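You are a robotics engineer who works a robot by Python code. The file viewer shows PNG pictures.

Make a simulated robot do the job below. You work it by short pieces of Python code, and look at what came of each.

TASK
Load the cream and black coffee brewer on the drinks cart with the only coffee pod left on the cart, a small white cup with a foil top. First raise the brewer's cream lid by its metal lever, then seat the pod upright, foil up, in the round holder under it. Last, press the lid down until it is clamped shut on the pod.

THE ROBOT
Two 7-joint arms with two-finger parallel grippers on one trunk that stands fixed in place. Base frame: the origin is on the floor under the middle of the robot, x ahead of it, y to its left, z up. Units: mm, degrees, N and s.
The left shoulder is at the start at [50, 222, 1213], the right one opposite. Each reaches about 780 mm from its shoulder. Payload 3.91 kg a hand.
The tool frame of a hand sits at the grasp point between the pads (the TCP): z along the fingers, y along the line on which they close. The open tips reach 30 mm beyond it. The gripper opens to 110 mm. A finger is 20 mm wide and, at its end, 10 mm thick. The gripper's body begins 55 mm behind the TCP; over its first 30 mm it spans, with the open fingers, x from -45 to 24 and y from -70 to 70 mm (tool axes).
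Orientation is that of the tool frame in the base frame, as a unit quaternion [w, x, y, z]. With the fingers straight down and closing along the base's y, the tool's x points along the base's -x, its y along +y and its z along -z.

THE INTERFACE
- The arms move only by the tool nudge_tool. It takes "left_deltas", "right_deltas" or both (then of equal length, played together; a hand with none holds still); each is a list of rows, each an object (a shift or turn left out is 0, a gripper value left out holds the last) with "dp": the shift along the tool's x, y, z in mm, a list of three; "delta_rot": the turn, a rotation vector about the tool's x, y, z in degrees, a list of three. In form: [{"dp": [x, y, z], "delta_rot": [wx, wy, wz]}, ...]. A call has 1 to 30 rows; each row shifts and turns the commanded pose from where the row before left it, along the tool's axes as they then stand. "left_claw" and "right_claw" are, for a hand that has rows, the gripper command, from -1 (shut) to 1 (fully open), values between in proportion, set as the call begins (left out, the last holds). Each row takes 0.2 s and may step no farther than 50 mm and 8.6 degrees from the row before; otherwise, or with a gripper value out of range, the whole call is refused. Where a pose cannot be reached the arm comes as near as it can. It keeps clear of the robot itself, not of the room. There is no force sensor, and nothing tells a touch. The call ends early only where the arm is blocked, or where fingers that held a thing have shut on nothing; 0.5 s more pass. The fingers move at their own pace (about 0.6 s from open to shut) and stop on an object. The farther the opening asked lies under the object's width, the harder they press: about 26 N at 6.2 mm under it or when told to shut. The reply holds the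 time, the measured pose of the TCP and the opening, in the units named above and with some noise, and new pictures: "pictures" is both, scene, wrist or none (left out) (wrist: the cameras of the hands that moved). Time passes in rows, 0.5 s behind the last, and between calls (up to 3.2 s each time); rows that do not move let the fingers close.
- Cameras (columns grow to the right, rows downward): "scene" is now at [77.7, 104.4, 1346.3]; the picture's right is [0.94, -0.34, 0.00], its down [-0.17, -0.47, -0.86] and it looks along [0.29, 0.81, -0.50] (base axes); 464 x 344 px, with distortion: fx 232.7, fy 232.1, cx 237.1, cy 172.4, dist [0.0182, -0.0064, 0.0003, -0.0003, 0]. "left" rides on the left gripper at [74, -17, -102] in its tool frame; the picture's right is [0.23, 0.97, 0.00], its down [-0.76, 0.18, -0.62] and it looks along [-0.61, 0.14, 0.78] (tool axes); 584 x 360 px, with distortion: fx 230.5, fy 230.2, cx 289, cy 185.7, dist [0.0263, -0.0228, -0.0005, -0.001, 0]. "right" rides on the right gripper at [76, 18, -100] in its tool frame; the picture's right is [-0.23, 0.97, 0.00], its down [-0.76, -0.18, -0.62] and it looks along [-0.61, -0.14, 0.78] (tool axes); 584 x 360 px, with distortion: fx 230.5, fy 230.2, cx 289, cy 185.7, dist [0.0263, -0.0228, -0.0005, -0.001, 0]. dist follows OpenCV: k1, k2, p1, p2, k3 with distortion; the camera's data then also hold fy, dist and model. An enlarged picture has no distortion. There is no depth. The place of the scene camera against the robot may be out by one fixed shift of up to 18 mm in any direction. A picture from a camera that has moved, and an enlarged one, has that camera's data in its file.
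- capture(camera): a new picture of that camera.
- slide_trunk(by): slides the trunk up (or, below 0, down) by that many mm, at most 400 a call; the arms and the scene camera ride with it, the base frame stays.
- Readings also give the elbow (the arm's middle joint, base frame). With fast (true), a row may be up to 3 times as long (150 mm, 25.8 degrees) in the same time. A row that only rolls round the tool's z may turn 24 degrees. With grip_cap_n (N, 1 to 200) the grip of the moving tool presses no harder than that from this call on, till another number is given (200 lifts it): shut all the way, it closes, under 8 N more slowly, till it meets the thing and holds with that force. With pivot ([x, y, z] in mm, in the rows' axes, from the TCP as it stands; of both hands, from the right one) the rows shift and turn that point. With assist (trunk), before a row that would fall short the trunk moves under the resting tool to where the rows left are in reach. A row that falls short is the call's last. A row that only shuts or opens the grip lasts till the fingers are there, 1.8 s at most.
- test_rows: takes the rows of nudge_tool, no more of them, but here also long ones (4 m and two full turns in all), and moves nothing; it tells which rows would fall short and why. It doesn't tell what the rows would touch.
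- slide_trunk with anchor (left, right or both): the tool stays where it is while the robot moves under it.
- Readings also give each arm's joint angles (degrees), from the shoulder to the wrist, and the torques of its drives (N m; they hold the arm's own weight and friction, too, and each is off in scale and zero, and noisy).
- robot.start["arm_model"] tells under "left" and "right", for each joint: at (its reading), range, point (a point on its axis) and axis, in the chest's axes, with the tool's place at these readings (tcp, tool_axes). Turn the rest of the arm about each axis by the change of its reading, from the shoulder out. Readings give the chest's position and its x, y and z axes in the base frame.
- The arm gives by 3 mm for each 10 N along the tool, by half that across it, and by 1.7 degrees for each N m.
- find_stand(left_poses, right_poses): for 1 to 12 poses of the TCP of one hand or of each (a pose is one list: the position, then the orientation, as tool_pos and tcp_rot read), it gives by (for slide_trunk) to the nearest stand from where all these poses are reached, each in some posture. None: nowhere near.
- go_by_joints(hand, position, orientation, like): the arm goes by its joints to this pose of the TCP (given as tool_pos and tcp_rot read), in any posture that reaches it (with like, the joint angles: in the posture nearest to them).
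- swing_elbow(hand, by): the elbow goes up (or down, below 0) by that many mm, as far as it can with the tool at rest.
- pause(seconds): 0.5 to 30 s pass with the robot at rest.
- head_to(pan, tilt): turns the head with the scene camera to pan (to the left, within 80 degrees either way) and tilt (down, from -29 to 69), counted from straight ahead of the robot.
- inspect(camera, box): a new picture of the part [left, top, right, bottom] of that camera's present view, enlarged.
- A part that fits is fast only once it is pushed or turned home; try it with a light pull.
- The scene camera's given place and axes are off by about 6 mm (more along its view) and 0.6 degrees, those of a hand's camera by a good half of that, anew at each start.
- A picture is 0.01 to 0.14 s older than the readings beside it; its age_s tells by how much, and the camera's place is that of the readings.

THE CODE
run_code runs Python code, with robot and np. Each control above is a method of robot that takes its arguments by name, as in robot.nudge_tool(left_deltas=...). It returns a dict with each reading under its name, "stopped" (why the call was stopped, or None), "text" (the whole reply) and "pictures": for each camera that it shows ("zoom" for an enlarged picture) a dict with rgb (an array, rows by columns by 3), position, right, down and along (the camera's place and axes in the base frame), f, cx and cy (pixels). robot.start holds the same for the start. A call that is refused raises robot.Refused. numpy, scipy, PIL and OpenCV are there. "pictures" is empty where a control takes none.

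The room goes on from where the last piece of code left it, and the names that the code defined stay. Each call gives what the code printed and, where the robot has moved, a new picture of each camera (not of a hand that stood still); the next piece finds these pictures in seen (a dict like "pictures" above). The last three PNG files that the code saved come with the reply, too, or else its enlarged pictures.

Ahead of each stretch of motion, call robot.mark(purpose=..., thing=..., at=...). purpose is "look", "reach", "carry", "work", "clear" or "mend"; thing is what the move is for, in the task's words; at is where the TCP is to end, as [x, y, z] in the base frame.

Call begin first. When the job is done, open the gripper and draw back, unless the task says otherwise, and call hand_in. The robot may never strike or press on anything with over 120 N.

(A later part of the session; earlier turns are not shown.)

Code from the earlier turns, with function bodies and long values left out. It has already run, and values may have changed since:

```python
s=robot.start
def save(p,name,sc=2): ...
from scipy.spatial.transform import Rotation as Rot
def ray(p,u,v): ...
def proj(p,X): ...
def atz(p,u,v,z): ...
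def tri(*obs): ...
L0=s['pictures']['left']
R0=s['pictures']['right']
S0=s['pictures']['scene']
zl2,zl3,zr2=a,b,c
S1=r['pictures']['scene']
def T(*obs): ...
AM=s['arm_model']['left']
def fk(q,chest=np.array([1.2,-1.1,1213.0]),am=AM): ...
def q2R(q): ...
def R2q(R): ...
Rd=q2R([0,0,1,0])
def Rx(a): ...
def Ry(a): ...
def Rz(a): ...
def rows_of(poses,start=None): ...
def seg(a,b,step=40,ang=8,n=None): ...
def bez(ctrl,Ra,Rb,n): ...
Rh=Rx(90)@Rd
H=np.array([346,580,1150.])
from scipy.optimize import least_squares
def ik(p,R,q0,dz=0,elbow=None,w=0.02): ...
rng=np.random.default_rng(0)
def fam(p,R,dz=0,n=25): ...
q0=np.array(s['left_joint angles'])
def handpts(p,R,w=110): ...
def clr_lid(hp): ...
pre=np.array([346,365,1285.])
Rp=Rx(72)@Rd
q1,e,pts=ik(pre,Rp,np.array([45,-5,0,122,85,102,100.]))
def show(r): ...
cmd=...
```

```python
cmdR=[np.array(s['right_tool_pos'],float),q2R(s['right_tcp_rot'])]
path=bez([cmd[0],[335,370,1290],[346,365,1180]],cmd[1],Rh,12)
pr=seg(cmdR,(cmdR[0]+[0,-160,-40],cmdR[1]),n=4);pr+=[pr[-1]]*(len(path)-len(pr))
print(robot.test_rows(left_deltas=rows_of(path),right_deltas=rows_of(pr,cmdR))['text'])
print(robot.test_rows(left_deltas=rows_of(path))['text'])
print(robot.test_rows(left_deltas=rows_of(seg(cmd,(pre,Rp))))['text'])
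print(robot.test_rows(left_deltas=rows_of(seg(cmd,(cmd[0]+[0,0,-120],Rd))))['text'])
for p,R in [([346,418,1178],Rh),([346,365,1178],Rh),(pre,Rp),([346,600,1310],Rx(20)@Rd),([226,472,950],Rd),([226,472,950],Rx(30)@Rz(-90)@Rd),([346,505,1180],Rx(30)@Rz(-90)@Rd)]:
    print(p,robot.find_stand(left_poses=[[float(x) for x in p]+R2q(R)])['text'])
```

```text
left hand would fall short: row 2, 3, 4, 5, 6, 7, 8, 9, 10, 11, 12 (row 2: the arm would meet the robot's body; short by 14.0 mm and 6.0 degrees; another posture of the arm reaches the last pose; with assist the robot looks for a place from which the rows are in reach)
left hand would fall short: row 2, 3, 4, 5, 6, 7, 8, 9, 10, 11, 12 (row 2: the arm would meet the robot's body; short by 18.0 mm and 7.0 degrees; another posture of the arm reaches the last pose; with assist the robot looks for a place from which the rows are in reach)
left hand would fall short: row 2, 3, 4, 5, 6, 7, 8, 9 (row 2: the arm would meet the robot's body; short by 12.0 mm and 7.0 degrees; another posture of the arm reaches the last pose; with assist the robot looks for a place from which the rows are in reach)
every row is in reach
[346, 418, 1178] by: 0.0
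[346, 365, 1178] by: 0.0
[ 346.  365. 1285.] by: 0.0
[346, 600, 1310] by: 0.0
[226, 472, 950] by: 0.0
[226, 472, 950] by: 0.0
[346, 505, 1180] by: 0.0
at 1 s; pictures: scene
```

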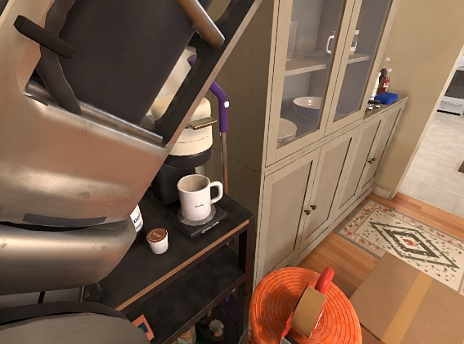

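```python
print(robot.test_rows(right_deltas=rows_of(seg(cmdR,(cmdR[0]+[0,100,0],cmdR[1]),n=20),cmdR))['text'])
print(robot.test_rows(left_deltas=rows_of(seg(cmd,(cmd[0]+[0,-100,0],Rd),n=20)))['text'])
for d in ([0,-200,0],[30,-230,-100],[60,-250,-200],[60,-250,-300]):
    print(d,robot.test_rows(right_deltas=rows_of(seg(cmdR,(cmdR[0]+d,cmdR[1])),cmdR))['text'])
# left: down first, then pitch
for mid in ([346,380,1250],[380,380,1220],[400,370,1180]):
    path=seg(cmd,(np.array(mid,float),Rd));path+=seg(path[-1],(np.array([346,380,1180.]),Rh))
    print(mid,len(path),robot.test_rows(left_deltas=rows_of(path))['text'])
```

```text
right hand would fall short: row 2, 3, 4, 5, 6, 7, 8, 9, 10, 11, 12, 13, 14, 15, 16, 17, 18, 19, 20 (row 2: the arm would meet the robot's body; short by 5.0 mm and 0.0 degrees; no clear posture reaches the last pose from here; with assist the robot looks for a place from which the rows are in reach)
left hand would fall short: row 11, 12, 13, 14, 15, 16, 17, 18, 19, 20 (row 11: the arm would meet the robot's body; short by 5.0 mm and 0.0 degrees; another posture of the arm reaches the last pose; with assist the robot looks for a place from which the rows are in reach)
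[0, -200, 0] every row is in reach
[30, -230, -100] every row is in reach
[60, -250, -200] every row is in reach
[60, -250, -300] every row is in reach
[346, 380, 1250] 16 left hand would fall short: row 3, 4, 5, 6, 7, 8, 9, 10, 11, 12, 13, 14, 15, 16 (row 3: the arm would meet the robot's body; short by 8.0 mm and 0.0 degrees; another posture of the arm reaches the last pose; with assist the robot looks for a place from which the rows are in reach)
[380, 380, 1220] 17 left hand would fall short: row 6, 7, 8, 9, 10, 11, 12, 13, 14, 15, 16, 17 (row 6: the arm would meet the robot's body; short by 3.0 mm and 7.0 degrees; another posture of the arm reaches the last pose; with assist the robot looks for a place from which the rows are in reach)
[400, 370, 1180] 18 left hand would fall short: row 7, 9, 10, 11, 12, 13, 14, 15, 16, 17, 18 (row 7: the arm would meet the robot's body; short by 2.0 mm and 3.0 degrees; another posture of the arm reaches the last pose; with assist the robot looks for a place from which the rows are in reach)
at 1 s; pictures: scene
```

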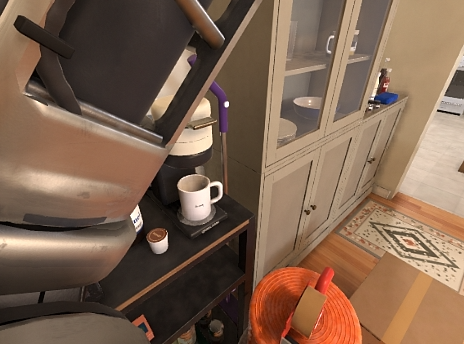

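```python
tgt=cmdR[0]+[0,-140,0]
robot.mark(purpose='clear',thing="room for the left arm to reach the brewer's lever",at=tgt.tolist())
r=robot.nudge_tool(right_deltas=rows_of(seg(cmdR,(tgt,cmdR[1])),cmdR));print(r['stopped'],r['right_tool_pos'])
cmdR[0]=tgt
robot.mark(purpose='reach',thing="metal lever of the brewer's lid",at=pre.tolist())
try:
    r=robot.go_by_joints(hand='left',position=pre.tolist(),orientation=R2q(Rp),like=[float(x) for x in q1]);print(r['text'])
    cmd=[pre,Rp]
except robot.Refused as ex: print('refused',ex)
```

```text
None [275.0, -107.9, 1381.1]
refused it found no way there; nothing moved
at 2 s; pictures: scene, right
```

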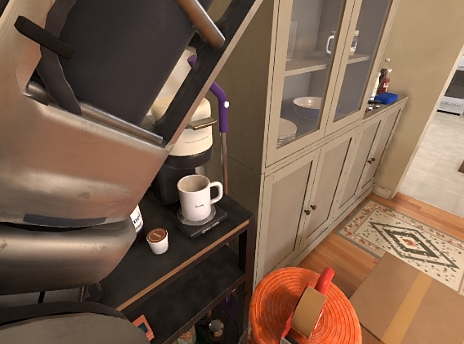

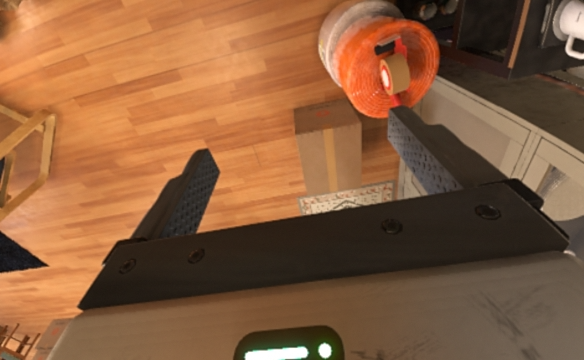

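```python
def test(path,start=None):
    t=robot.test_rows(left_deltas=rows_of(path,start))['text'];print(len(path),t.split('; with assist')[0]);return t
test(bez([cmd[0],[335,370,1290],[346,365,1180]],cmd[1],Rh,12))
test(seg(cmd,(pre,Rp)))
test(seg(cmd,(cmd[0]+[0,-100,0],Rd),n=20))
for mid in ([346,380,1250],[380,380,1220],[400,370,1180],[346,340,1100]):
    path=seg(cmd,(np.array(mid,float),Rd));path+=seg(path[-1],(np.array([346,380,1180.]),Rh))
    print(mid);test(path)
RB=Rz(-90)@Rd;print(RB)
for pit in (0,30,45,60,90):
    print('B',pit);path=seg(cmd,(np.array([346,380,1200.]),Rx(pit)@RB));path+=seg(path[-1],(np.array([346,420,1180.]),Rx(pit)@RB));test(path)
```

```text
12 left hand would fall short: row 2, 3, 4, 5, 6, 7, 8, 9, 10, 11, 12 (row 2: the arm would meet the robot's body; short by 14.0 mm and 6.0 degrees; another posture of the arm reaches the last pose
9 left hand would fall short: row 2 (row 2: the arm would meet the robot's body; short by 10.0 mm and 6.0 degrees; another posture of the arm reaches the last pose
20 left hand would fall short: row 12, 13, 14, 15, 16, 17, 18, 19, 20 (row 12: the arm would meet the robot's body; short by 4.0 mm and 0.0 degrees; another posture of the arm reaches the last pose
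[346, 380, 1250]
16 left hand would fall short: row 4, 5, 6, 7, 8, 9, 10, 11, 12, 13, 14, 15, 16 (row 4: the arm would meet the robot's body; short by 34.0 mm and 0.0 degrees; another posture of the arm reaches the last pose
[380, 380, 1220]
17 left hand would fall short: row 6, 7, 8, 9, 10, 11, 12, 13, 14, 15, 16, 17 (row 6: the arm would meet the robot's body; short by 3.0 mm and 7.0 degrees; another posture of the arm reaches the last pose
[400, 370, 1180]
18 left hand would fall short: row 7, 9, 10, 11, 12, 13, 14, 15, 16, 17, 18 (row 7: the arm would meet the robot's body; short by 4.0 mm and 8.0 degrees; another posture of the arm reaches the last pose
[346, 340, 1100]
20 left hand would fall short: row 3, 4, 5, 6, 7, 8, 9, 10, 11, 12, 13, 14, 15, 16, 17, 18, 19, 20 (row 3: the arm would meet the robot's body; short by 18.0 mm and 0.0 degrees; another posture of the arm reaches the last pose
[[-0.  1.  0.]
 [ 1.  0.  0.]
 [ 0.  0. -1.]]
B 0
14 left hand would fall short: row 10, 11 (row 10: the arm would meet the robot's body; short by 15.0 mm and 7.0 degrees; another posture of the arm reaches the last pose
B 30
14 left hand would fall short: row 4, 5, 6, 7, 8, 9, 10, 11, 12 (row 4: the arm would meet the robot's body; short by 14.0 mm and 7.0 degrees; another posture of the arm reaches the last pose
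B 45
15 left hand would fall short: row 4, 5, 6, 7, 8, 9, 10, 11, 12, 13, 14, 15 (row 4: the arm would meet the robot's body; short by 7.0 mm and 4.0 degrees; another posture of the arm reaches the last pose
B 60
16 left hand would fall short: row 3, 12 (row 3: the arm would meet the robot's body; short by 5.0 mm and 2.0 degrees; another posture of the arm reaches the last pose
B 90
17 left hand would fall short: row 4, 5, 6, 7, 8, 9, 10, 11, 12, 13, 14, 15 (row 4: the arm would meet the robot's body; short by 13.0 mm and 8.0 degrees; another posture of the arm reaches the last pose
at 2 s; pictures: scene
```

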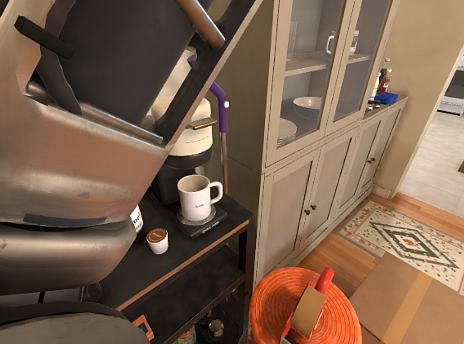

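```python
def jac(q):
    p,R,pts=fk(q);J=np.zeros((6,7))
    for i in range(7):
        d=np.zeros(7);d[i]=1e-2;p2,R2,_=fk(q+d)
        J[:3,i]=(p2-p)/1e-2;J[3:,i]=3*Rot.from_matrix(R2@R.T).as_rotvec(degrees=True)/1e-2
    return J
def track(path,q):
    out=[]
    for p,R in path:
        q,e,pts=ik(p,R,q,w=0.02);out.append((q,e,pts))
    return out
path=seg(cmd,(cmd[0]+[0,-60,0],Rd),n=4)
for q,e,pts in track(path,q0): print(q,round(e,1),pts[3])
print()
path=seg(cmd,(pre,Rp))
for q,e,pts in track(path,q0): print(q,round(e,1),pts[3])
print()
for mid in ([346,380,1250],[400,370,1180]):
    path=seg(cmd,(np.array(mid,float),Rd));path+=seg(path[-1],(np.array([346,380,1180.]),Rh))
    for i,(q,e,pts) in enumerate(track(path,q0)): print(i+1,q,round(e,1),pts[3])
```

```text
[139.6 -13.4  82.5  76.8  43.2 115.  102.3] 0.0 [ 239.9  171.3 1438.5]
[140.2 -16.1  83.5  78.8  42.5 115.  103.2] 0.0 [ 235.9  157.5 1438.3]
[141.  -18.8  84.8  80.6  41.7 115.  104.5] 0.0 [ 231.   144.1 1438.2]
[142.1 -21.4  86.3  82.3  41.  115.  105.9] 0.0 [ 225.   131.2 1438. ]

[136.  -17.2  79.7  81.7  44.1 107.6 100.2] 0.0 [ 250.1  151.7 1424.1]
[129.5 -23.   73.5  88.4  47.1 102.4  97.6] 0.0 [ 264.8  122.5 1396.3]
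[112.2 -23.   52.8  94.7  58.5 106.3  89.4] 0.0 [ 306.   119.5 1330. ]
[100.6 -23.   40.6 100.5  64.7 106.5  86.6] 0.0 [ 322.7  116.8 1279.1]
[ 90.6 -23.   31.3 105.9  69.1 105.3  86.1] 0.0 [ 329.   114.4 1232.9]
[ 81.3 -23.   23.5 110.7  72.2 103.1  87.2] 0.0 [ 327.8  112.2 1189.3]
[ 72.4 -23.   16.9 114.8  74.3 100.   89.6] 0.0 [ 320.2  110.2 1147.7]
[ 63.6 -23.   11.2 118.2  75.4  96.   93.1] 0.0 [ 306.7  108.4 1108.3]
[ 54.9 -22.3   5.9 120.7  75.7  91.8  97.6] 0.0 [ 288.7  110.3 1070.6]

1 [135.6 -15.1  82.7  82.8  45.8 111.  100.7] 0.0 [ 253.9  162.7 1423.9]
2 [132.4 -19.1  84.2  89.8  48.2 107.3 100.6] 0.0 [ 262.2  142.5 1408.5]
3 [129.2 -22.8  86.   95.7  51.1 103.8 100.9] 0.0 [ 268.9  124.3 1392.4]
4 [109.7 -23.   68.1 100.7  64.5 114.1  93.2] 0.0 [ 313.4  121.9 1314.8]
5 [100.1 -23.   57.3 103.7  69.3 115.   90.5] 4.1 [ 325.4  120.3 1273. ]
6 [ 91.1 -23.   47.5 107.4  73.5 115.   89.2] 4.9 [ 330.6  118.4 1231.8]
7 [ 82.6 -23.   38.4 111.2  76.8 115.   89.3] 0.5 [ 329.6  116.3 1192.4]
8 [ 75.4 -23.   31.7 114.5  79.3 113.   90.4] 0.0 [ 324.5  114.5 1159.2]
9 [ 68.4 -23.   25.8 117.6  81.2 110.   92.2] 0.0 [ 315.7  112.8 1127.7]
10 [ 61.5 -23.   20.7 120.4  82.5 106.3  94.8] 0.0 [ 303.2  111.3 1097.4]
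11 [ 54.6 -23.   16.1 122.8  83.3 101.9  98. ] 0.0 [ 287.3  109.9 1068.6]
12 [ 47.5 -22.4  11.9 124.8  83.6  97.3 101.8] 0.0 [ 268.3  111.5 1040.4]
13 [ 40.4 -20.9   8.1 126.2  83.6  93.1 106.1] 0.0 [ 247.   117.3 1013.4]
14 [ 33.5 -18.6   4.6 127.   83.   89.3 111.1] 0.0 [223.8 127.5 988.5]
15 [ 27.1 -15.6   1.8 127.2  81.9  85.9 116.6] 0.0 [199.6 141.6 966.8]
16 [ 21.3 -12.   -0.4 126.8  80.1  83.2 122.5] 0.0 [175.5 159.  949.1]
1 [135.3 -14.4  83.   81.5  46.5 111.1 101.6] 0.0 [ 255.8  166.5 1423.1]
2 [131.7 -17.6  84.9  87.1  49.5 107.4 102.2] 0.0 [ 266.2  150.  1407.1]
3 [128.2 -20.5  87.   91.6  52.8 104.  103.2] 0.0 [ 275.1  135.6 1390.5]
4 [122.9 -23.   87.   95.1  57.8 102.1 103.6] 0.0 [ 287.1  123.2 1367. ]
5 [104.8 -23.   71.1  97.6  72.  111.9  99.6] 0.0 [ 321.5  122.3 1291.1]
6 [ 95.3 -23.   66.1  98.6  80.5 115.  101.3] 2.4 [ 330.3  121.7 1246.9]
7 [ 88.2 -23.   57.1 101.   83.3 115.  100.2] 8.5 [ 331.9  120.3 1215.1]
8 [ 80.  -23.   46.8 104.8  86.2 115.   99.8] 9.0 [ 328.9  118.2 1177.7]
9 [ 72.4 -23.   37.6 108.8  87.9 115.  100.1] 3.4 [ 321.6  116.  1143.7]
10 [ 66.4 -23.   30.7 112.   88.3 113.4 100.8] 0.0 [ 312.7  114.2 1117.3]
11 [ 60.8 -23.   25.1 114.9  88.3 110.1 102. ] 0.0 [ 301.9  112.6 1093.3]
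12 [ 55.2 -23.   20.2 117.5  87.7 106.2 103.5] 0.0 [ 288.9  111.2 1070.3]
13 [ 49.5 -22.8  15.8 119.9  86.9 101.8 105.5] 0.0 [ 273.8  110.7 1048.1]
14 [ 43.6 -21.9  11.6 122.   86.   97.6 108. ] 0.0 [ 256.8  113.7 1025.6]
15 [ 37.8 -20.3   7.8 123.7  85.   93.6 110.9] 0.0 [ 238.3  120.4 1003.7]
16 [ 32.  -18.    4.3 125.1  83.8  90.  114.3] 0.0 [218.3 130.8 983.1]
17 [ 26.5 -15.    1.5 126.1  82.2  86.6 118.2] 0.0 [197.3 144.7 964.5]
18 [ 21.3 -11.5  -0.7 126.8  80.4  83.7 122.4] 0.0 [175.7 161.7 948.6]
at 2 s; pictures: none, as the robot has not moved
```

```python
PT=np.array(AM['point']);AX=np.array(AM['axis']);AX/=np.linalg.norm(AX,axis=1)[:,None];AT=np.array(AM['at'])
KK=[np.array([[0,-a[2],a[1]],[a[2],0,-a[0]],[-a[1],a[0],0]]) for a in AX];K2=[k@k for k in KK]
TC=np.array(AM['tcp']);TA=np.array(AM['tool_axes']).T;CH=np.array([1.2,-1.1,1213.0]);I3=np.eye(3)
def fkj(q):
    R=I3;t=CH.copy();P=np.zeros((7,3));A=np.zeros((7,3));th=np.radians(q-AT)
    for i in range(7):
        P[i]=R@PT[i]+t;A[i]=R@AX[i]
        R=R@(I3+np.sin(th[i])*KK[i]+(1-np.cos(th[i]))*K2[i]);t=P[i]-R@PT[i]
    p=R@TC+t
    return p,R@TA,P,np.vstack([np.cross(A,p-P).T,200*A.T])
def dls(path,q):
    out=[];q=np.array(q,float)
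    for p,R in path:
        for it in range(3):
            a,B,P,J=fkj(q);E=R@B.T
            e=np.r_[p-a,100*np.array([E[2,1]-E[1,2],E[0,2]-E[2,0],E[1,0]-E[0,1]])]
            q=q+np.degrees(J.T@np.linalg.solve(J@J.T+1e-1*np.eye(6),e))
        out.append(q)
    return np.array(out)
from math import comb
def bez2(P,V,Ra,n):
    P=np.array(P,float);V=np.array(V,float);o=[]
    for k in range(1,n+1):
        u=k/n
        f=lambda C:sum(comb(len(C)-1,i)*(1-u)**(len(C)-1-i)*u**i*C[i] for i in range(len(C)))
        o.append((f(P),Rot.from_rotvec(f(V),degrees=True).as_matrix()@Ra))
    return o
def clr(hp):
    d=np.maximum(np.linalg.norm(hp[:,:2]-[346,513],axis=1)-62,0);dz=np.maximum(hp[:,2]-1220,0)
    a=np.hypot(d,dz).min()
    b=np.linalg.norm(np.maximum(np.abs(hp-[346,444,1180])-[30,16,12],0),axis=1).min()
    c=np.linalg.norm(np.maximum([470,395]-hp[:,:2],0),axis=1).min()
    return min(a,b,c)
pe=np.array([346,360,1182.])
def mk(x,n=14):
    p0=cmd[0];d=pe-p0
    return bez2([p0,p0+d/3+x[0:3],p0+2*d/3+x[3:6],pe],[[0,0,0],np.array([30,0,0])+x[6:9]/3,np.array([60,0,0])+x[9:12]/3,[90,0,0]],Rd,n)
def cost(x):
    path=mk(x);Q=dls(path,q0)
    c=np.array([clr(handpts(p,R,30)) for p,R in path])
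    return np.r_[x/100,np.maximum(-17-Q[:,1],0),np.maximum(Q[:,5]-114,0),np.maximum(Q[:,6]-160,0),np.maximum(Q[:,3]-135,0),np.maximum(36-c,0)/3]
o=least_squares(cost,np.zeros(12),diff_step=None,x_scale=50,max_nfev=40)
print(o.x,o.cost)
path=mk(o.x);Q=dls(path,q0)
for (p,R),q in zip(path,Q): print(p,np.round(R[:,2],2).tolist(),q,round(clr(handpts(p,R,30))))
test(path)
```

```text
[-102.1 -138.7  155.1  387.3  298.2  158.1 -137.6 -185.9  -44.2   16.5
  203.4  227.4] 1809.0482731135019
[ 296.9  405.9 1399.9] [0.18, -0.04, -0.98] [144.2 -15.4  81.   81.4  48.5 115.1 100.3] 137
[ 301.2  394.1 1411.8] [0.27, -0.02, -0.96] [145.7 -17.8  80.2  83.1  52.3 114.5 102.8] 140
[ 317.1  394.2 1418.9] [0.3, 0.04, -0.95] [144.3 -18.5  79.3  81.2  55.  112.9 107.9] 129
[ 341.6  403.3 1421.4] [0.25, 0.13, -0.96] [140.7 -17.7  78.3  76.2  56.  110.6 114.8] 108
[ 371.3  418.5 1419.1] [0.16, 0.24, -0.96] [135.7 -15.4  77.   68.3  55.4 108.4 123.2] 68
[ 403.1  437.1 1412. ] [0.02, 0.37, -0.93] [130.1 -11.4  75.4  57.6  53.3 107.5 132.6] 28
[ 433.7  456.1 1400.2] [-0.14, 0.48, -0.87] [124.6  -5.7  73.5  43.9  50.3 108.5 142.9] 3
[ 459.9  472.6 1383.5] [-0.29, 0.57, -0.77] [120.1   2.1  71.4  26.1  47.2 112.1 153.8] 0
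[ 478.6  483.8 1362.1] [-0.42, 0.65, -0.64] [116.    8.1  68.7  11.9  44.1 115.4 162.1] 0
[ 486.5  486.9 1335.8] [-0.5, 0.72, -0.49] [109.3   6.6  65.3  13.8  40.4 112.8 163.7] 0
[ 480.4  478.9 1304.7] [-0.51, 0.79, -0.34] [ 94.4  -8.8  58.7  47.4  38.3  97.  154.1] 0
[ 457.1  457.  1268.7] [-0.44, 0.87, -0.21] [ 82.6 -20.8  55.9  69.3  36.8  82.4 151.5] 0
[ 413.4  418.3 1227.8] [-0.28, 0.95, -0.1] [ 67.4 -38.3  51.9  97.2  36.6  63.1 149.3] 10
[ 346.  360. 1182.] [0.0, 1.0, -0.0] [ 41.7 -63.5  41.  126.2  31.6  40.1 157.3] 40
14 left hand would fall short: row 9, 10, 13 (row 9: joint 6 at its end (1 is at the shoulder); short by 14.0 mm and 5.0 degrees; another posture of the arm reaches the last pose
at 2 s; pictures: scene
```

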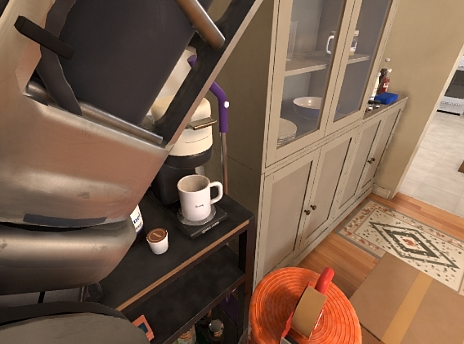

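```python
import time,re
def short(path,start=None):
    t=robot.test_rows(left_deltas=rows_of(path,start))['text']
    if 'every row' in t: return [],''
    return [int(x) for x in re.search(r'short: row ([\d, ]+)',t).group(1).replace(' ','').split(',')],t.split('(')[1][:75]
t0=time.time();res=[]
for i in range(60):
    x=np.zeros(12) if i==0 else rng.normal(0,1,12)*np.array([30,25,25,25,25,25,40,25,25,40,25,25])
    x=x+np.array([0,0,0,0,-20,20,0,0,0,0,0,0])
    path=mk(x,14);c=min(clr(handpts(p,R,30)) for p,R in path)
    if c<30: continue
    f,why=short(path);res.append((len(f),x,c))
    print(i,np.round(x).astype(int).tolist(),round(c),f,why)
    if time.time()-t0>80: break
```

```text
0 [0, 0, 0, 0, -20, 20, 0, 0, 0, 0, 0, 0] 40 [2] row 2: the arm would meet the robot's body; short by 8.0 mm and 3.0 degrees
1 [39, 4, 21, -15, 14, 29, 19, 14, -20, -75, -27, 41] 33 [2] row 2: the arm would meet the robot's body; short by 4.0 mm and 2.0 degrees
2 [39, -9, -8, 26, -24, -12, 51, 12, -63, -13, 4, 12] 40 [2] row 2: the arm would meet the robot's body; short by 17.0 mm and 7.0 degree
3 [5, -16, -3, 7, -27, 11, 50, -24, -9, -81, 14, 21] 40 [2, 3] row 2: the arm would meet the robot's body; short by 16.0 mm and 7.0 degree
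4 [16, 23, 11, 9, -8, 13, 48, -9, -37, 34, 46, -24] 31 [] 
5 [-3, -17, -10, 1, -51, 13, -59, -14, -30, -42, -43, 30] 40 [4] row 4: the arm would meet the robot's body; short by 17.0 mm and 5.0 degree
6 [15, -48, -15, -17, -37, -16, 30, -10, 12, 21, 34, -45] 40 [2] row 2: the arm would meet the robot's body; short by 22.0 mm and 8.0 degree
7 [52, 32, 14, 60, -15, 41, -30, 28, 4, -18, 53, -8] 37 [4] row 4: the arm would meet the robot's body; short by 14.0 mm and 5.0 degree
8 [0, -5, -19, 13, -2, 29, -94, 25, -9, -49, 15, 14] 38 [4] row 4: the arm would meet the robot's body; short by 14.0 mm and 4.0 degree
9 [-31, 62, -30, -43, -49, 56, -7, -9, -2, -24, -17, -16] 40 [3] row 3: the arm would meet the robot's body; short by 15.0 mm and 6.0 degree
11 [-1, 10, -7, -16, -22, 20, -28, 11, 19, 6, 43, -16] 39 [3] row 3: the arm would meet the robot's body; short by 16.0 mm and 6.0 degree
12 [16, -10, 6, -21, 8, 24, 48, -32, -12, -36, -13, -17] 33 [2, 3] row 2: the arm would meet the robot's body; short by 13.0 mm and 7.0 degree
13 [-4, 0, -1, -14, -15, 42, -36, 0, -2, 19, -2, 0] 38 [] 
14 [-30, 1, -23, 13, -23, 21, -36, 20, 17, 34, 56, -1] 39 [2] row 2: the arm would meet the robot's body; short by 4.0 mm and 1.0 degrees
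15 [36, -3, 10, 9, -13, 36, -12, 1, 13, 70, -21, -45] 34 [2] row 2: the arm would meet the robot's body; short by 6.0 mm and 3.0 degrees
16 [-15, 2, 4, 2, 10, 44, -2, -12, -9, -14, -6, -39] 31 [2] row 2: the arm would meet the robot's body; short by 6.0 mm and 3.0 degrees
17 [-14, -11, -5, -6, -3, 7, -18, 14, -6, 9, 17, 11] 34 [2] row 2: the arm would meet the robot's body; short by 7.0 mm and 3.0 degrees
18 [8, -5, 17, 4, -33, 16, -49, -24, -47, -27, 33, -14] 40 [3, 5] row 3: the arm would meet the robot's body; short by 14.0 mm and 5.0 degree
20 [23, -39, -12, 7, -34, 15, 32, 8, -23, 7, -15, -30] 40 [2] row 2: the arm would meet the robot's body; short by 19.0 mm and 7.0 degree
21 [-34, 7, -1, 0, -49, 15, -41, -23, -4, -55, 17, 62] 40 [4] row 4: the arm would meet the robot's body; short by 5.0 mm and 2.0 degrees
22 [14, -26, -7, -39, -29, 33, 24, -26, 7, 46, 44, -18] 40 [2] row 2: the arm would meet the robot's body; short by 15.0 mm and 7.0 degree
23 [-26, 1, -73, -13, -27, 9, -63, -6, -19, 30, -23, -7] 40 [2, 4] row 2: the arm would meet the robot's body; short by 8.0 mm and 1.0 degrees
24 [-7, 14, -64, -9, -1, 11, -61, 8, 8, -11, -29, -19] 32 [3] row 3: the arm would meet the robot's body; short by 18.0 mm and 4.0 degree
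25 [-9, -22, -48, -19, -22, 7, -3, 2, 22, 88, 18, -35] 37 [2] row 2: the arm would meet the robot's body; short by 18.0 mm and 6.0 degree
26 [-80, -2, 2, -29, -13, 1, 16, -8, 10, -70, -11, -4] 39 [2] row 2: the arm would meet the robot's body; short by 12.0 mm and 4.0 degree
27 [-43, 47, -14, 35, -37, 14, 47, 8, 5, 11, -34, -10] 39 [2] row 2: the arm would meet the robot's body; short by 11.0 mm and 6.0 degree
28 [-29, 5, -14, -1, -22, 19, -1, -16, -26, -27, 27, 9] 40 [2] row 2: the arm would meet the robot's body; short by 8.0 mm and 3.0 degrees
29 [18, 34, -29, 13, -47, 12, 19, 40, -20, -4, 29, -37] 40 [2] row 2: the arm would meet the robot's body; short by 7.0 mm and 3.0 degrees
30 [11, -8, -22, 4, -5, -3, 15, 4, -31, 62, 27, -21] 30 [2] row 2: the arm would meet the robot's body; short by 13.0 mm and 5.0 degree
33 [-16, -9, 2, -9, -22, 21, -3, 2, -59, 18, -35, -54] 39 [2, 4] row 2: the arm would meet the robot's body; short by 10.0 mm and 5.0 degree
34 [41, -32, 4, -19, -37, 32, -42, 9, 10, 47, -8, 26] 40 [2, 3, 4, 5, 6, 7, 8, 9, 10, 11, 12, 13, 14] row 2: the arm would meet the robot's body; short by 6.0 mm and 2.0 degrees
36 [28, 5, 8, 35, -12, 34, 40, 41, 31, 15, 5, -31] 36 [2] row 2: the arm would meet the robot's body; short by 9.0 mm and 5.0 degrees
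37 [9, -26, -26, 16, -23, 32, -25, 30, 4, 48, 17, 4] 39 [2] row 2: the arm would meet the robot's body; short by 10.0 mm and 3.0 degree
38 [-14, 1, 21, 17, -50, 46, -9, 20, -17, 26, -20, 3] 40 [2, 4] row 2: the arm would meet the robot's body; short by 5.0 mm and 2.0 degrees
39 [-9, -7, -14, -4, -64, 42, 38, -11, -34, -26, 24, 16] 40 [2, 3] row 2: the arm would meet the robot's body; short by 15.0 mm and 7.0 degree
40 [-9, 22, -26, -15, -8, 18, -24, -63, 17, 13, -44, 15] 32 [2] row 2: the arm would meet the robot's body; short by 6.0 mm and 2.0 degrees
41 [0, 7, 24, -18, -2, 37, 30, 41, 16, -22, 45, -28] 35 [2] row 2: the arm would meet the robot's body; short by 5.0 mm and 3.0 degrees
45 [-18, -12, 7, -17, -42, 15, 19, 18, 14, -18, -42, -20] 40 [2, 4] row 2: the arm would meet the robot's body; short by 11.0 mm and 5.0 degree
46 [9, -33, 6, -15, -35, 48, 9, 34, -23, 45, 23, -75] 40 [2] row 2: the arm would meet the robot's body; short by 11.0 mm and 5.0 degree
47 [-3, 39, 19, -11, -26, -13, 8, -45, -25, 45, -1, -9] 33 [2] row 2: the arm would meet the robot's body; short by 5.0 mm and 3.0 degrees
49 [27, -29, -35, 14, -69, 1, -15, -34, -28, 27, 7, -24] 40 [2] row 2: the arm would meet the robot's body; short by 18.0 mm and 5.0 degree
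51 [-14, -44, 4, -17, -23, 37, 33, 18, 56, 47, -19, -20] 39 [2] row 2: the arm would meet the robot's body; short by 16.0 mm and 8.0 degree
53 [5, 55, 12, 8, -20, 16, 49, -25, -3, -44, 2, 3] 37 [2] row 2: the arm would meet the robot's body; short by 6.0 mm and 4.0 degrees
55 [29, -31, 32, 12, -26, 16, 33, -36, 51, -33, -19, 31] 40 [2, 3] row 2: the arm would meet the robot's body; short by 13.0 mm and 7.0 degree
56 [24, 33, 26, 9, -52, 8, 8, 0, -51, 42, 43, 37] 40 [2] row 2: the arm would meet the robot's body; short by 3.0 mm and 2.0 degrees
57 [-31, 11, -53, 42, -68, 30, 47, 32, 9, -57, -3, -7] 40 [2] row 2: the arm would meet the robot's body; short by 19.0 mm and 7.0 degree
59 [9, -5, -4, -32, -18, 58, -7, -13, -15, 81, -34, 21] 37 [2, 4] row 2: the arm would meet the robot's body; short by 8.0 mm and 4.0 degrees
at 2 s; pictures: scene
```

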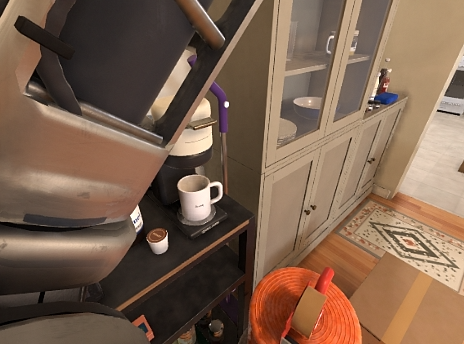

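```python
good=[x for n,x,c in res if n==0]
xa=good[-1];pa=mk(xa,14)
print([round(np.linalg.norm(r['delta_rot']),1) for r in rows_of(pa)],[round(np.linalg.norm(r['dp'])) for r in rows_of(pa)])
G=np.array([346,418,1180.]);C=np.array([346,440,1180.])
for frac in (1,0.85,0.7):
    path=pa+seg(pa[-1],(G,Rh))
    for a in np.arange(8,100,8):
        R=Rx(-a*frac)@Rh;path.append((H+Rx(-a)@(C-H)-22*R[:,2],R))
    print(frac,len(path),short(path))
for p,R in pa: print(p,np.round(R[:,2],2).tolist(),round(clr(handpts(p,R,30))))
```

```text
[np.float64(4.3), np.float64(5.1), np.float64(5.8), np.float64(6.4), np.float64(6.8), np.float64(7.1), np.float64(7.3), np.float64(7.4), np.float64(7.4), np.float64(7.2), np.float64(7.0), np.float64(6.6), np.float64(6.1), np.float64(5.4)] [15, 14, 14, 13, 13, 13, 13, 14, 15, 16, 17, 19, 21, 23]
1 28 ([28], 'row 28: joint 6 at its end ')
0.85 28 ([], '')
0.7 28 ([], '')
[ 309.4  427.  1369.4] [0.0, 0.07, -1.0] 115
[ 311.1  421.2 1356.5] [0.0, 0.16, -0.99] 111
[ 312.8  415.1 1344.4] [0.0, 0.26, -0.97] 102
[ 314.5  408.9 1332.7] [0.0, 0.37, -0.93] 94
[ 316.2  402.6 1321.3] [0.0, 0.47, -0.88] 86
[ 318.1  396.4 1309.8] [0.0, 0.58, -0.81] 78
[ 320.2  390.3 1298. ] [0.0, 0.68, -0.73] 71
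[ 322.5  384.5 1285.6] [0.01, 0.77, -0.64] 66
[ 325.2  379.  1272.2] [0.01, 0.84, -0.53] 57
[ 328.3  373.9 1257.7] [0.0, 0.91, -0.42] 48
[ 331.8  369.4 1241.7] [0.0, 0.95, -0.31] 41
[ 335.9  365.5 1223.9] [0.0, 0.98, -0.2] 38
[ 340.6  362.3 1204.1] [0.0, 1.0, -0.09] 38
[ 346.  360. 1182.] [0.0, 1.0, -0.0] 40
at 2 s; pictures: scene
```

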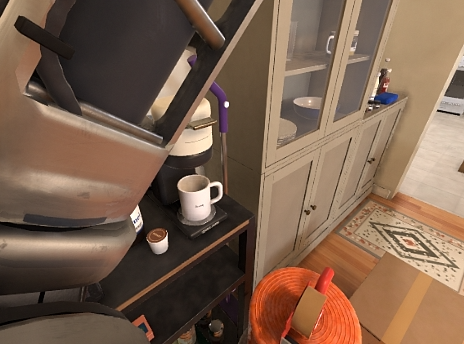

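```python
def go(path,w=None,pictures='both',**kw):
    global cmd,r
    a=dict(left_deltas=rows_of(path),pictures=pictures,**kw)
    if w is not None: a['left_claw']=float(w/55-1)
    r=robot.nudge_tool(**a);cmd=[np.array(path[-1][0],float),path[-1][1]]
    show(r);print('err',np.array(r['left_tool_pos'])-cmd[0],Rot.from_matrix(q2R(r['left_tcp_rot'])@cmd[1].T).as_rotvec(degrees=True))
    if r['stopped'] or 'short' in r['text']: print(r['text'])
    return r
robot.mark(purpose='reach',thing="metal lever of the brewer's lid",at=pe.tolist())
r=go(pa,w=28)
L1=r['pictures']['left'];S2=r['pictures']['scene']
save(L1,'l.png');save(S2,'s.png',2.5)
```

```text
stopped None
clock 6.2
left_tool_pos [346.0, 358.7, 1186.1]
left_tcp_rot [0.002, 0.001, 0.713, 0.701]
left_gripper_width 28.0
left_joint angles [23.1, -7.2, -7.8, 126.0, 80.3, 92.6, 120.2]
left_joint torques [8.73, -1.39, -1.11, 3.09, -0.47, -0.78, -0.06]
left_elbow [181.4, 183.5, 949.6]
chest position [-0.3, 1.6, 1214.4]
err [ 0.  -1.3  4.1] [-1.  -0.1 -0.2]
at 6 s; pictures: scene, left, l.png, s.png
```

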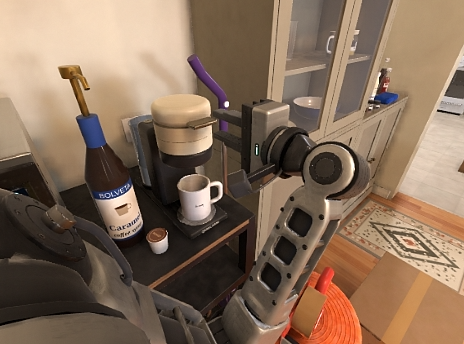

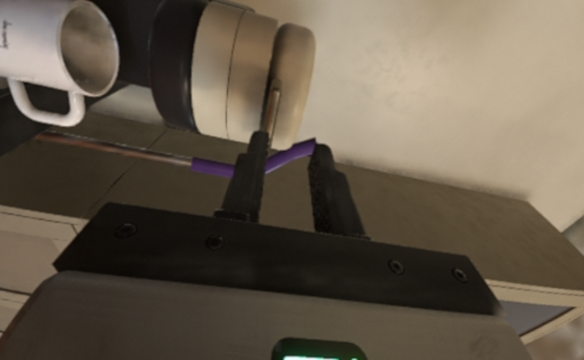

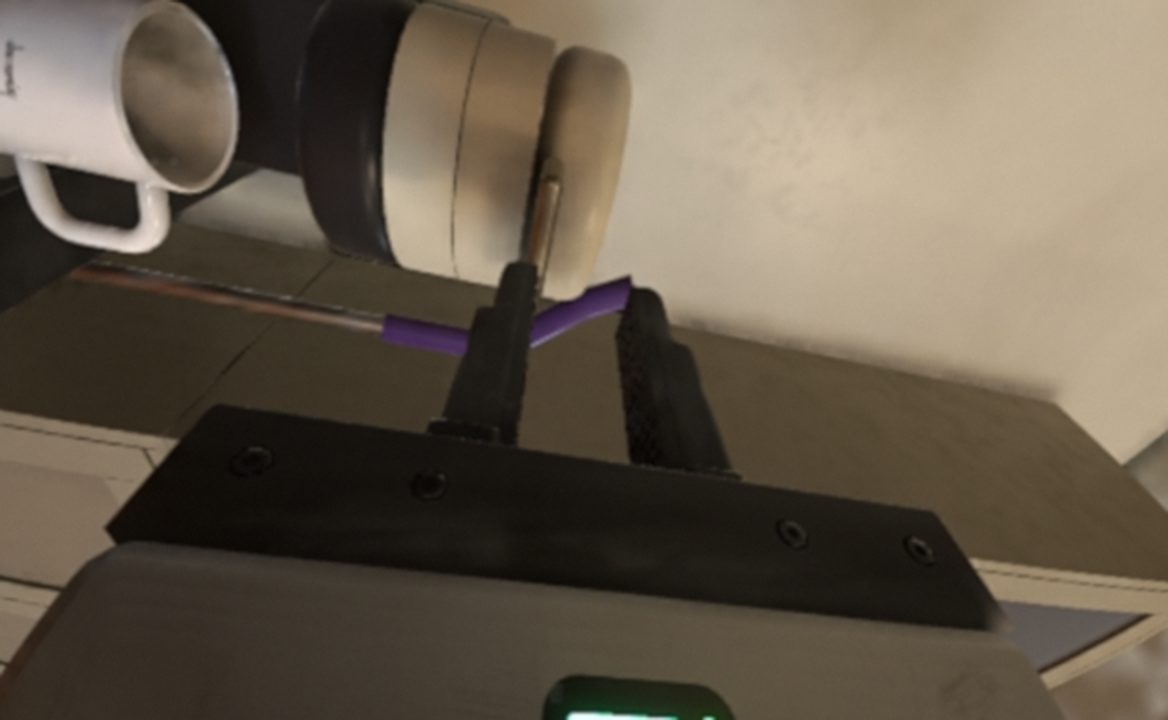

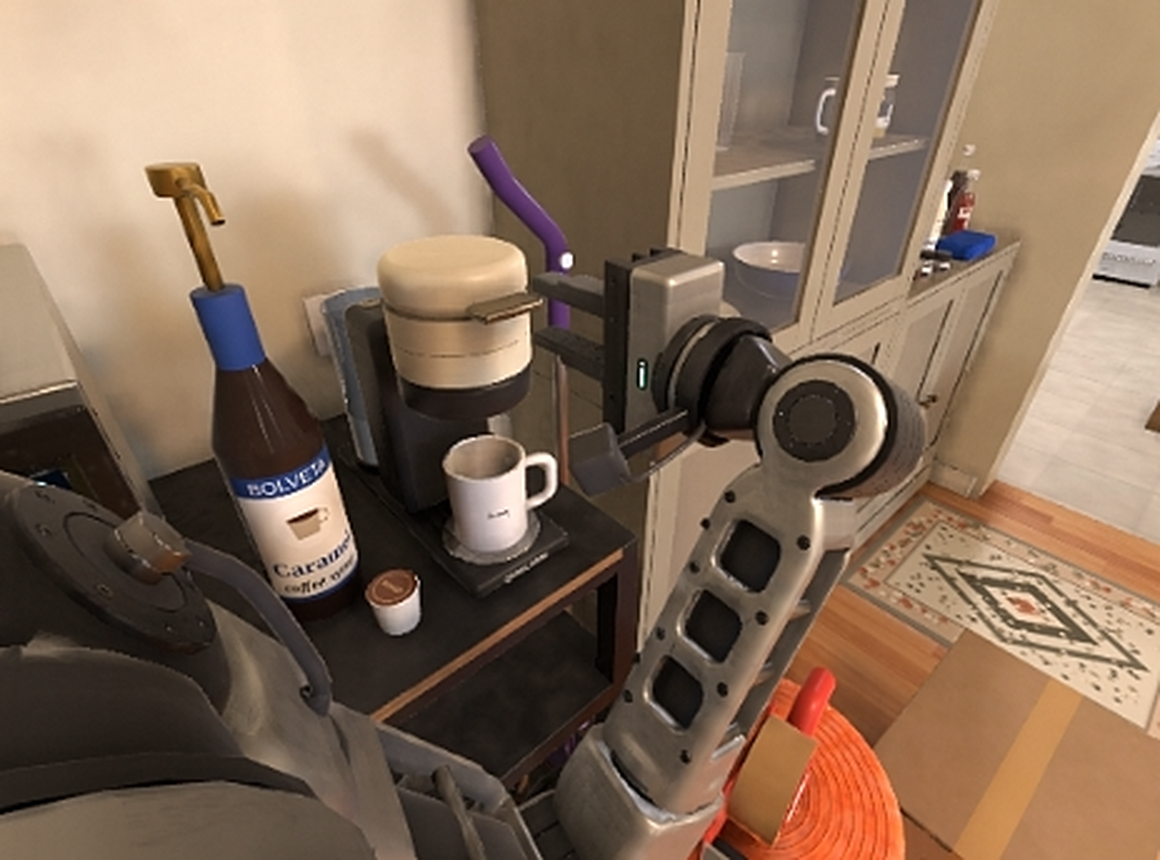

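```python
def zoom(cam,box,name=None,sc=2):
    z=robot.inspect(camera=cam,box=[int(b) for b in box])['pictures']['zoom']
    if name: save(z,name,sc)
    return z
c=robot.capture(camera='left');print(c['text']);L1=c['pictures']['left'];print(L1['position'])
l1a=zoom('left',[160,0,380,160],'a.png')
s2a=zoom('scene',[125,85,255,180],'b.png')
s2b=zoom('scene',[130,100,190,160],'c.png')
print(l1a['position'],s2a['position'])
```

```text
taken
[ 271.7  257.8 1170.3]
[ 271.7  257.8 1170.3] [ 113.5   81.8 1342.6]
at 6 s; pictures: a.png, b.png, c.png
```

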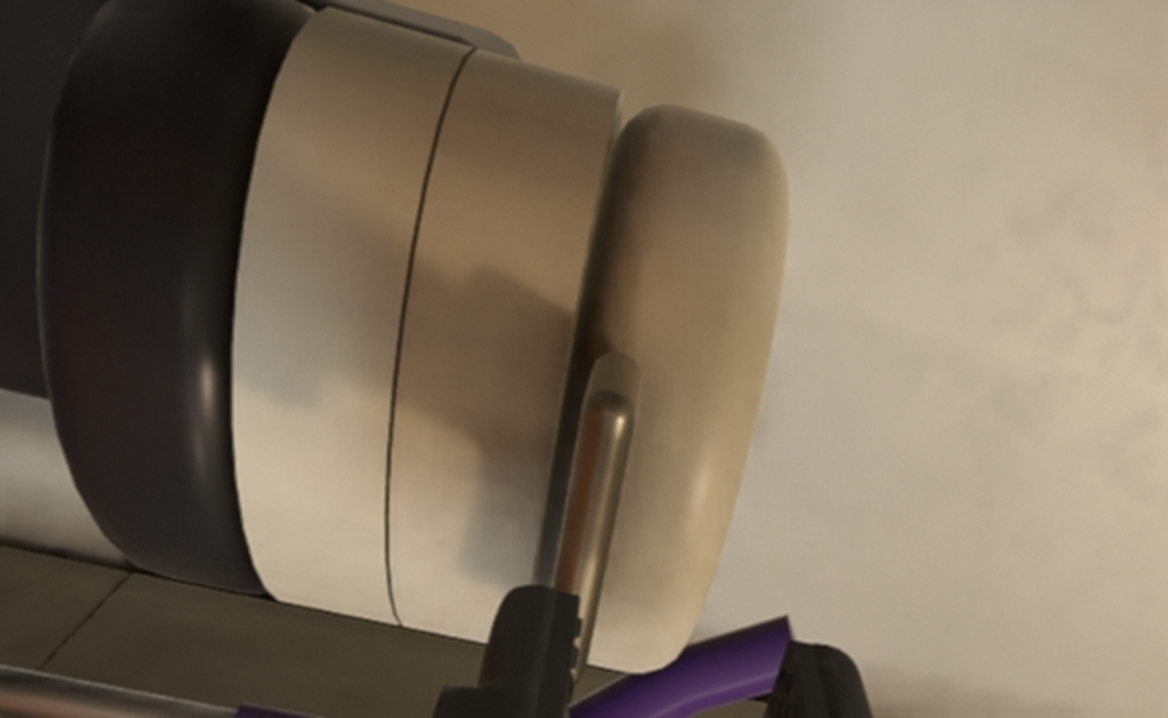

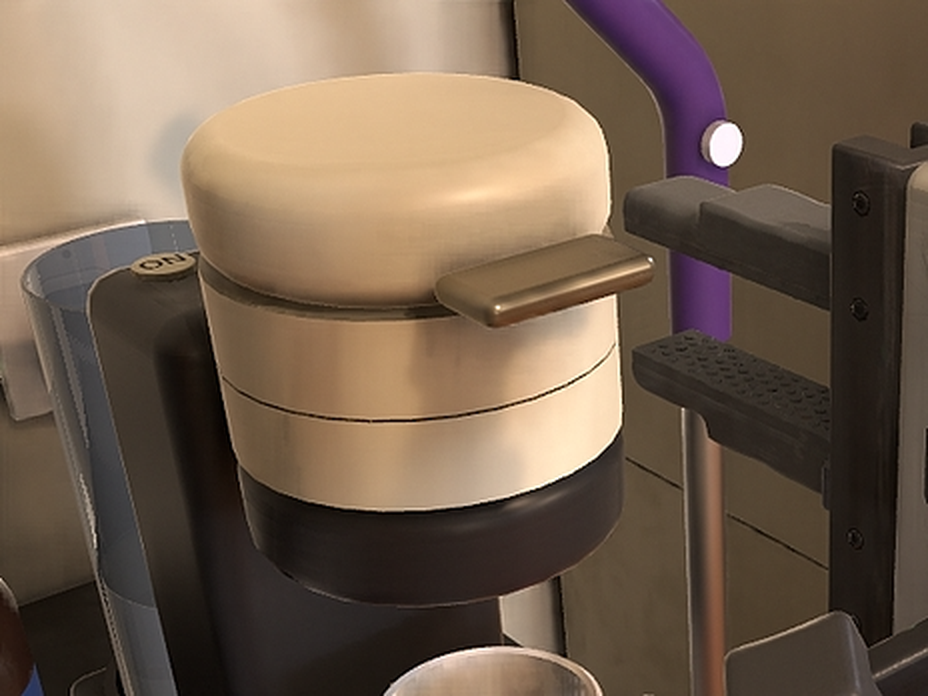

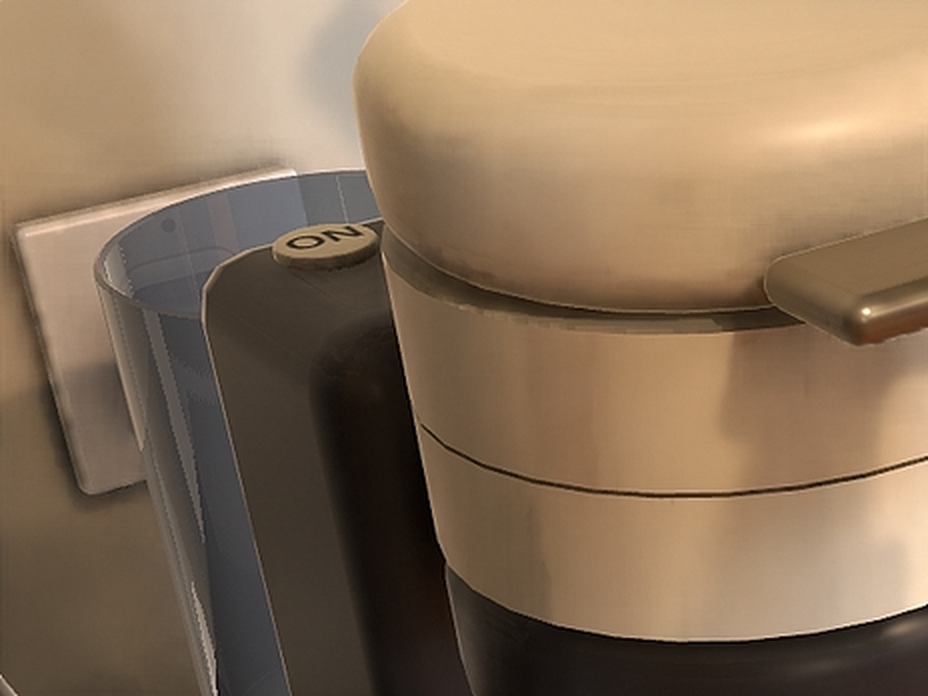

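```python
print('lever -x front',T((zl2,325,307),(l1a,610,412)),T((zl2,325,307),(l1a,610,412),(s2a,494,312)))
print('lever -x back',T((zl2,412,326),(l1a,616,368)))
print('purple tip',T((l1a,785,630),(S2,191.6*2,58*2)))
# fingertip check
pt=np.array(r['left_tool_pos']);Rt=q2R(r['left_tcp_rot'])
for v in ([10,-14,30],[-10,-14,30],[10,14,30],[10,24,30],[10,-24,30]):
    X=pt+Rt@np.array(v);print(v,X,proj(l1a,X)*2,proj(s2a,X)*2)
# circles of the head
def circ(c,rad,n=360,R=np.eye(3)):
    a=np.linspace(0,2*np.pi,n,endpoint=False);return np.array(c)+rad*np.c_[np.cos(a),np.sin(a),0*a]@R.T
def cres(p,pts,c,rad,R=np.eye(3),sc=2):
    U=proj(p,circ(c,rad,1440,R))*sc;return [np.linalg.norm(U-np.array(q),axis=1).min() for q in pts]
def f(x):
    c=[x[0],x[1]]
    return np.r_[cres(l1a,[(475,48),(432,160),(405,300),(388,480),(400,624)],c+[x[3]],x[2]),
      cres(l1a,[(620,91),(575,300),(543,520)],c+[x[4]],x[2]),
      cres(l1a,[(325,8),(262,130),(233,380),(272,598)],c+[x[5]],x[2]),
      cres(zl2,[(612,196),(500,223),(430,285)],c+[x[3]],x[2]),
      cres(zl2,[(625,226),(500,262),(425,330)],c+[x[4]],x[2]),
      cres(zl2,[(590,173),(490,197),(420,255)],c+[x[5]],x[2])]
o=least_squares(f,[348,515,60,1140,1170,1110],diff_step=1e-4);print(o.x,o.fun)
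print('ON',T((zl2,961,387),(s2b,325,240)))
for z in (1177,): print([atz(zl2,u/2,v/2,z) for u,v in [(318,297),(281,497),(421,318),(376,516)]])
```

```text
lever -x front (array([ 324.5,  432.2, 1170.2]), [0.5, 0.5]) (array([ 325. ,  434.1, 1177.8]), [3.7, 7.5, 9.1])
lever -x back (array([ 323.9,  455.1, 1169.8]), [0.3, 0.3])
purple tip (array([ 485.1,  686.8, 1269.3]), [6.4, 6.4])
[10, -14, 30] [ 336.1  388.5 1171.6] [[584.1 595.6]] [[637.9 412.9]]
[-10, -14, 30] [ 356.1  388.4 1171.6] [[560.2 717.6]] [[701.2 390.8]]
[10, 14, 30] [ 336.1  389.  1199.6] [[781.4 637.3]] [[630.5 304. ]]
[10, 24, 30] [ 336.1  389.1 1209.6] [[849.3 651.6]] [[627.7 263.1]]
[10, -24, 30] [ 336.2  388.3 1161.6] [[510.9 580.2]] [[640.4 449.9]]
[ 349.5  516.5   61.5 1131.2 1160.8 1102.5] [0.8 0.5 0.4 0.8 1.3 2.5 2.3 3.7 1.1 0.2 1.3 1.2 0.2 1.3 2.  2.9 1.9 1.2
 0.4 2.8 3.6]
ON (array([ 308.9,  607.6, 1158.7]), [0.5, 0.5])
[array([ 320.1,  429.8, 1177. ]), array([ 374.,  431., 1177.]), array([ 319.2,  456. , 1177. ]), array([ 373.5,  457.9, 1177. ])]
at 6 s; pictures: none, as the robot has not moved
```

```python
G=np.array([349.5,418,1171.])
path=[(np.array(p,float),Rh) for p in ([348,372,1174],[349.5,388,1171],[349.5,402,1171],[349.5,412,1171],G)]
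print(short(path))
robot.mark(purpose='reach',thing="metal lever of the brewer's lid",at=G.tolist())
r=go(path,w=21,pictures='none')
l2a=zoom('left',[170,0,400,190],'a.png')
s3a=zoom('scene',[125,70,255,170],'b.png');r3=r
```

```text
([], '')
stopped None
clock 7.7
left_tool_pos [347.7, 415.5, 1174.7]
left_tcp_rot [0.001, 0.0, 0.713, 0.701]
left_gripper_width 21.0
left_joint angles [21.8, -2.3, 2.0, 126.2, 89.8, 87.9, 122.1]
left_joint torques [7.93, 0.84, -1.2, 3.35, -0.51, -0.8, 0.04]
left_elbow [179.7, 212.1, 943.1]
chest position [-0.3, 1.5, 1214.3]
err [-1.8 -2.5  3.7] [-1.  -0.1 -0.1]
at 8 s; pictures: scene, left, a.png, b.png
```

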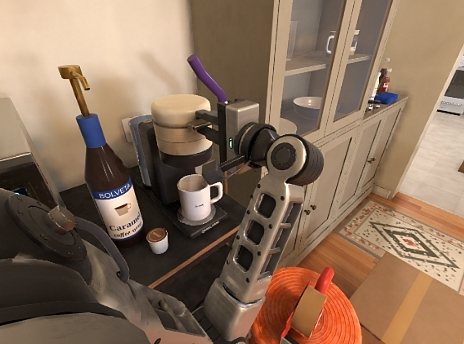

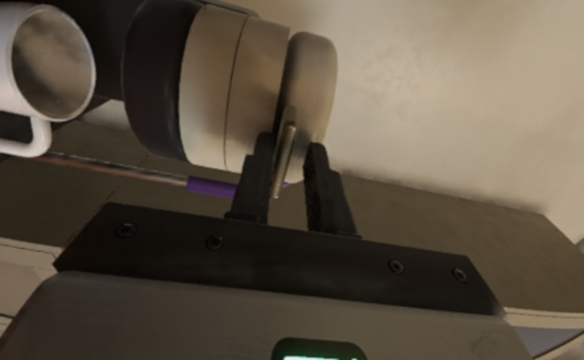

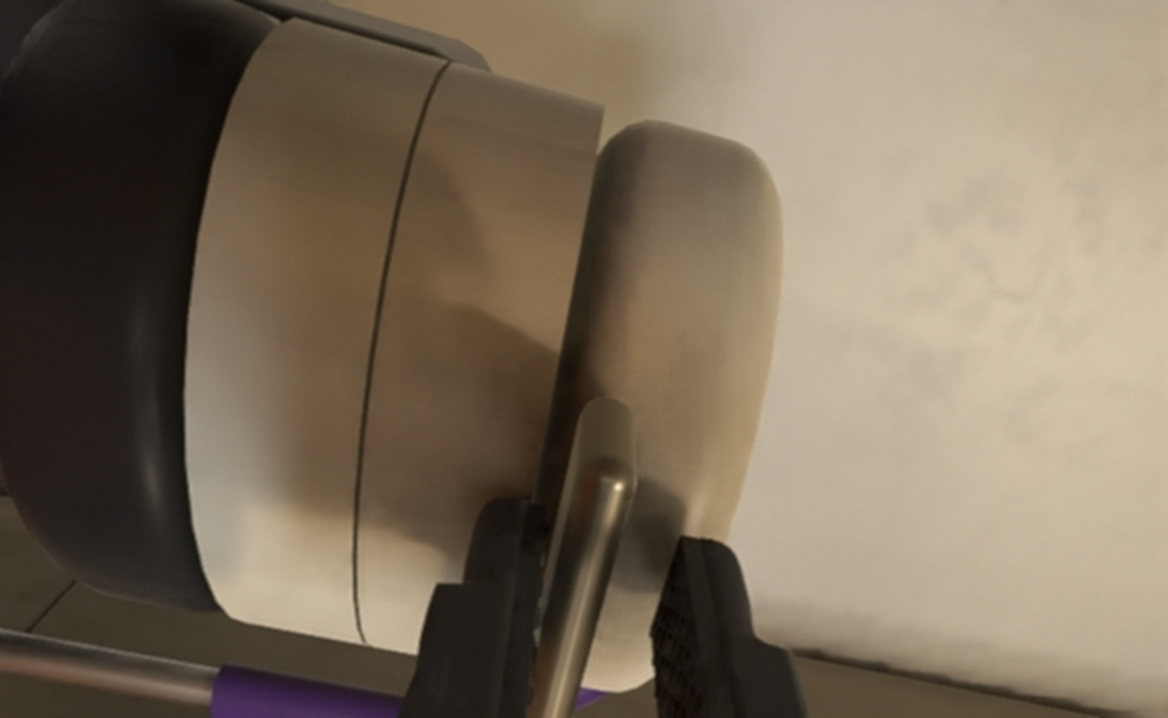

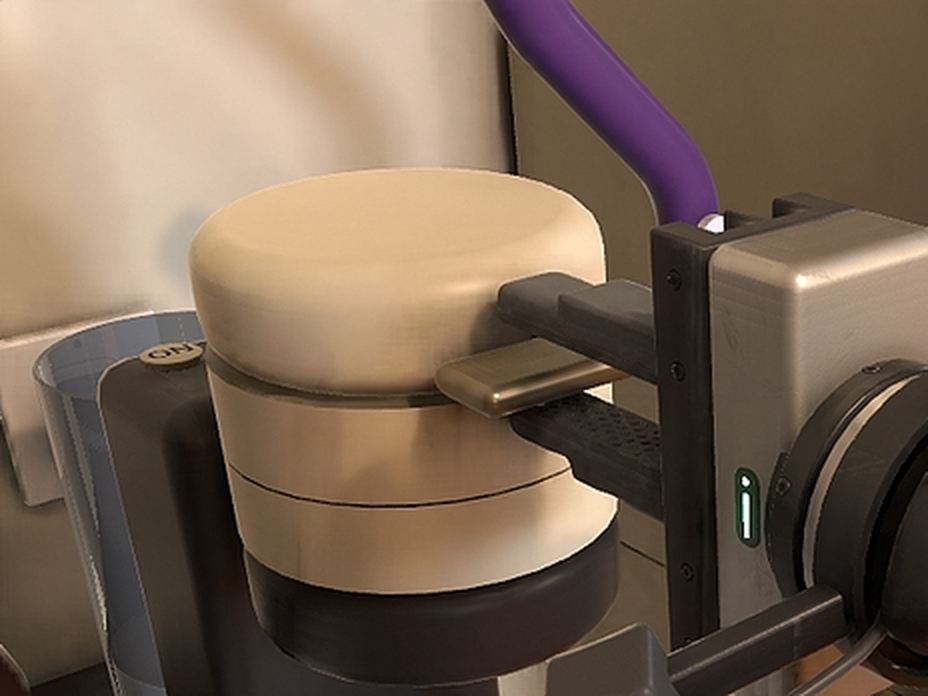

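```python
def sync():
    global cmd
    cmd=[np.array(r['left_tool_pos'],float),q2R(r['left_tcp_rot'])]
sync()
H=np.array([349,578,1150.])
def lidpose(a,H,frac=0.88,C=np.array([349,440,1170.]),back=22,up=4.5):
    R=Rx(-a*frac)@Rh
    return (H+Rx(-a)@(C-H)-back*R[:,2]+up*R[:,1],R)
path=[lidpose(a,H) for a in (1,2.5,4.5,7,10,13.5,17,20.5,23)]
for p,R in path: print(p)
print(short(path))
robot.mark(purpose='work',thing="brewer's cream lid, raised by its metal lever",at=path[-1][0].tolist())
r=go(path,w=17,pictures='none')
l3a=zoom('left',[120,0,400,190],'a.png')
s4a=zoom('scene',[125,70,255,170],'b.png');r4=r
```

```text
[ 349.   418.4 1177.2]
[ 349.   419.2 1181.3]
[ 349.   420.4 1186.8]
[ 349.   422.1 1193.5]
[ 349.   424.5 1201.5]
[ 349.   427.9 1210.6]
[ 349.   431.8 1219.5]
[ 349.   436.2 1228.2]
[ 349.   439.7 1234.2]
([], '')
stopped None
clock 9.9
left_tool_pos [351.0, 441.6, 1233.0]
left_tcp_rot [-0.001, 0.0, 0.822, 0.57]
left_gripper_width 17.6
left_joint angles [47.3, -5.1, 11.6, 122.7, 95.4, 97.7, 100.2]
left_joint torques [10.77, 0.63, -2.33, 1.73, -0.34, -1.11, -0.04]
left_elbow [282.5, 201.7, 1026.8]
chest position [-0.1, 1.5, 1214.6]
err [ 2.   1.9 -1.2] [-0.3  0.1  0.1]
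at 10 s; pictures: scene, left, a.png, b.png
```

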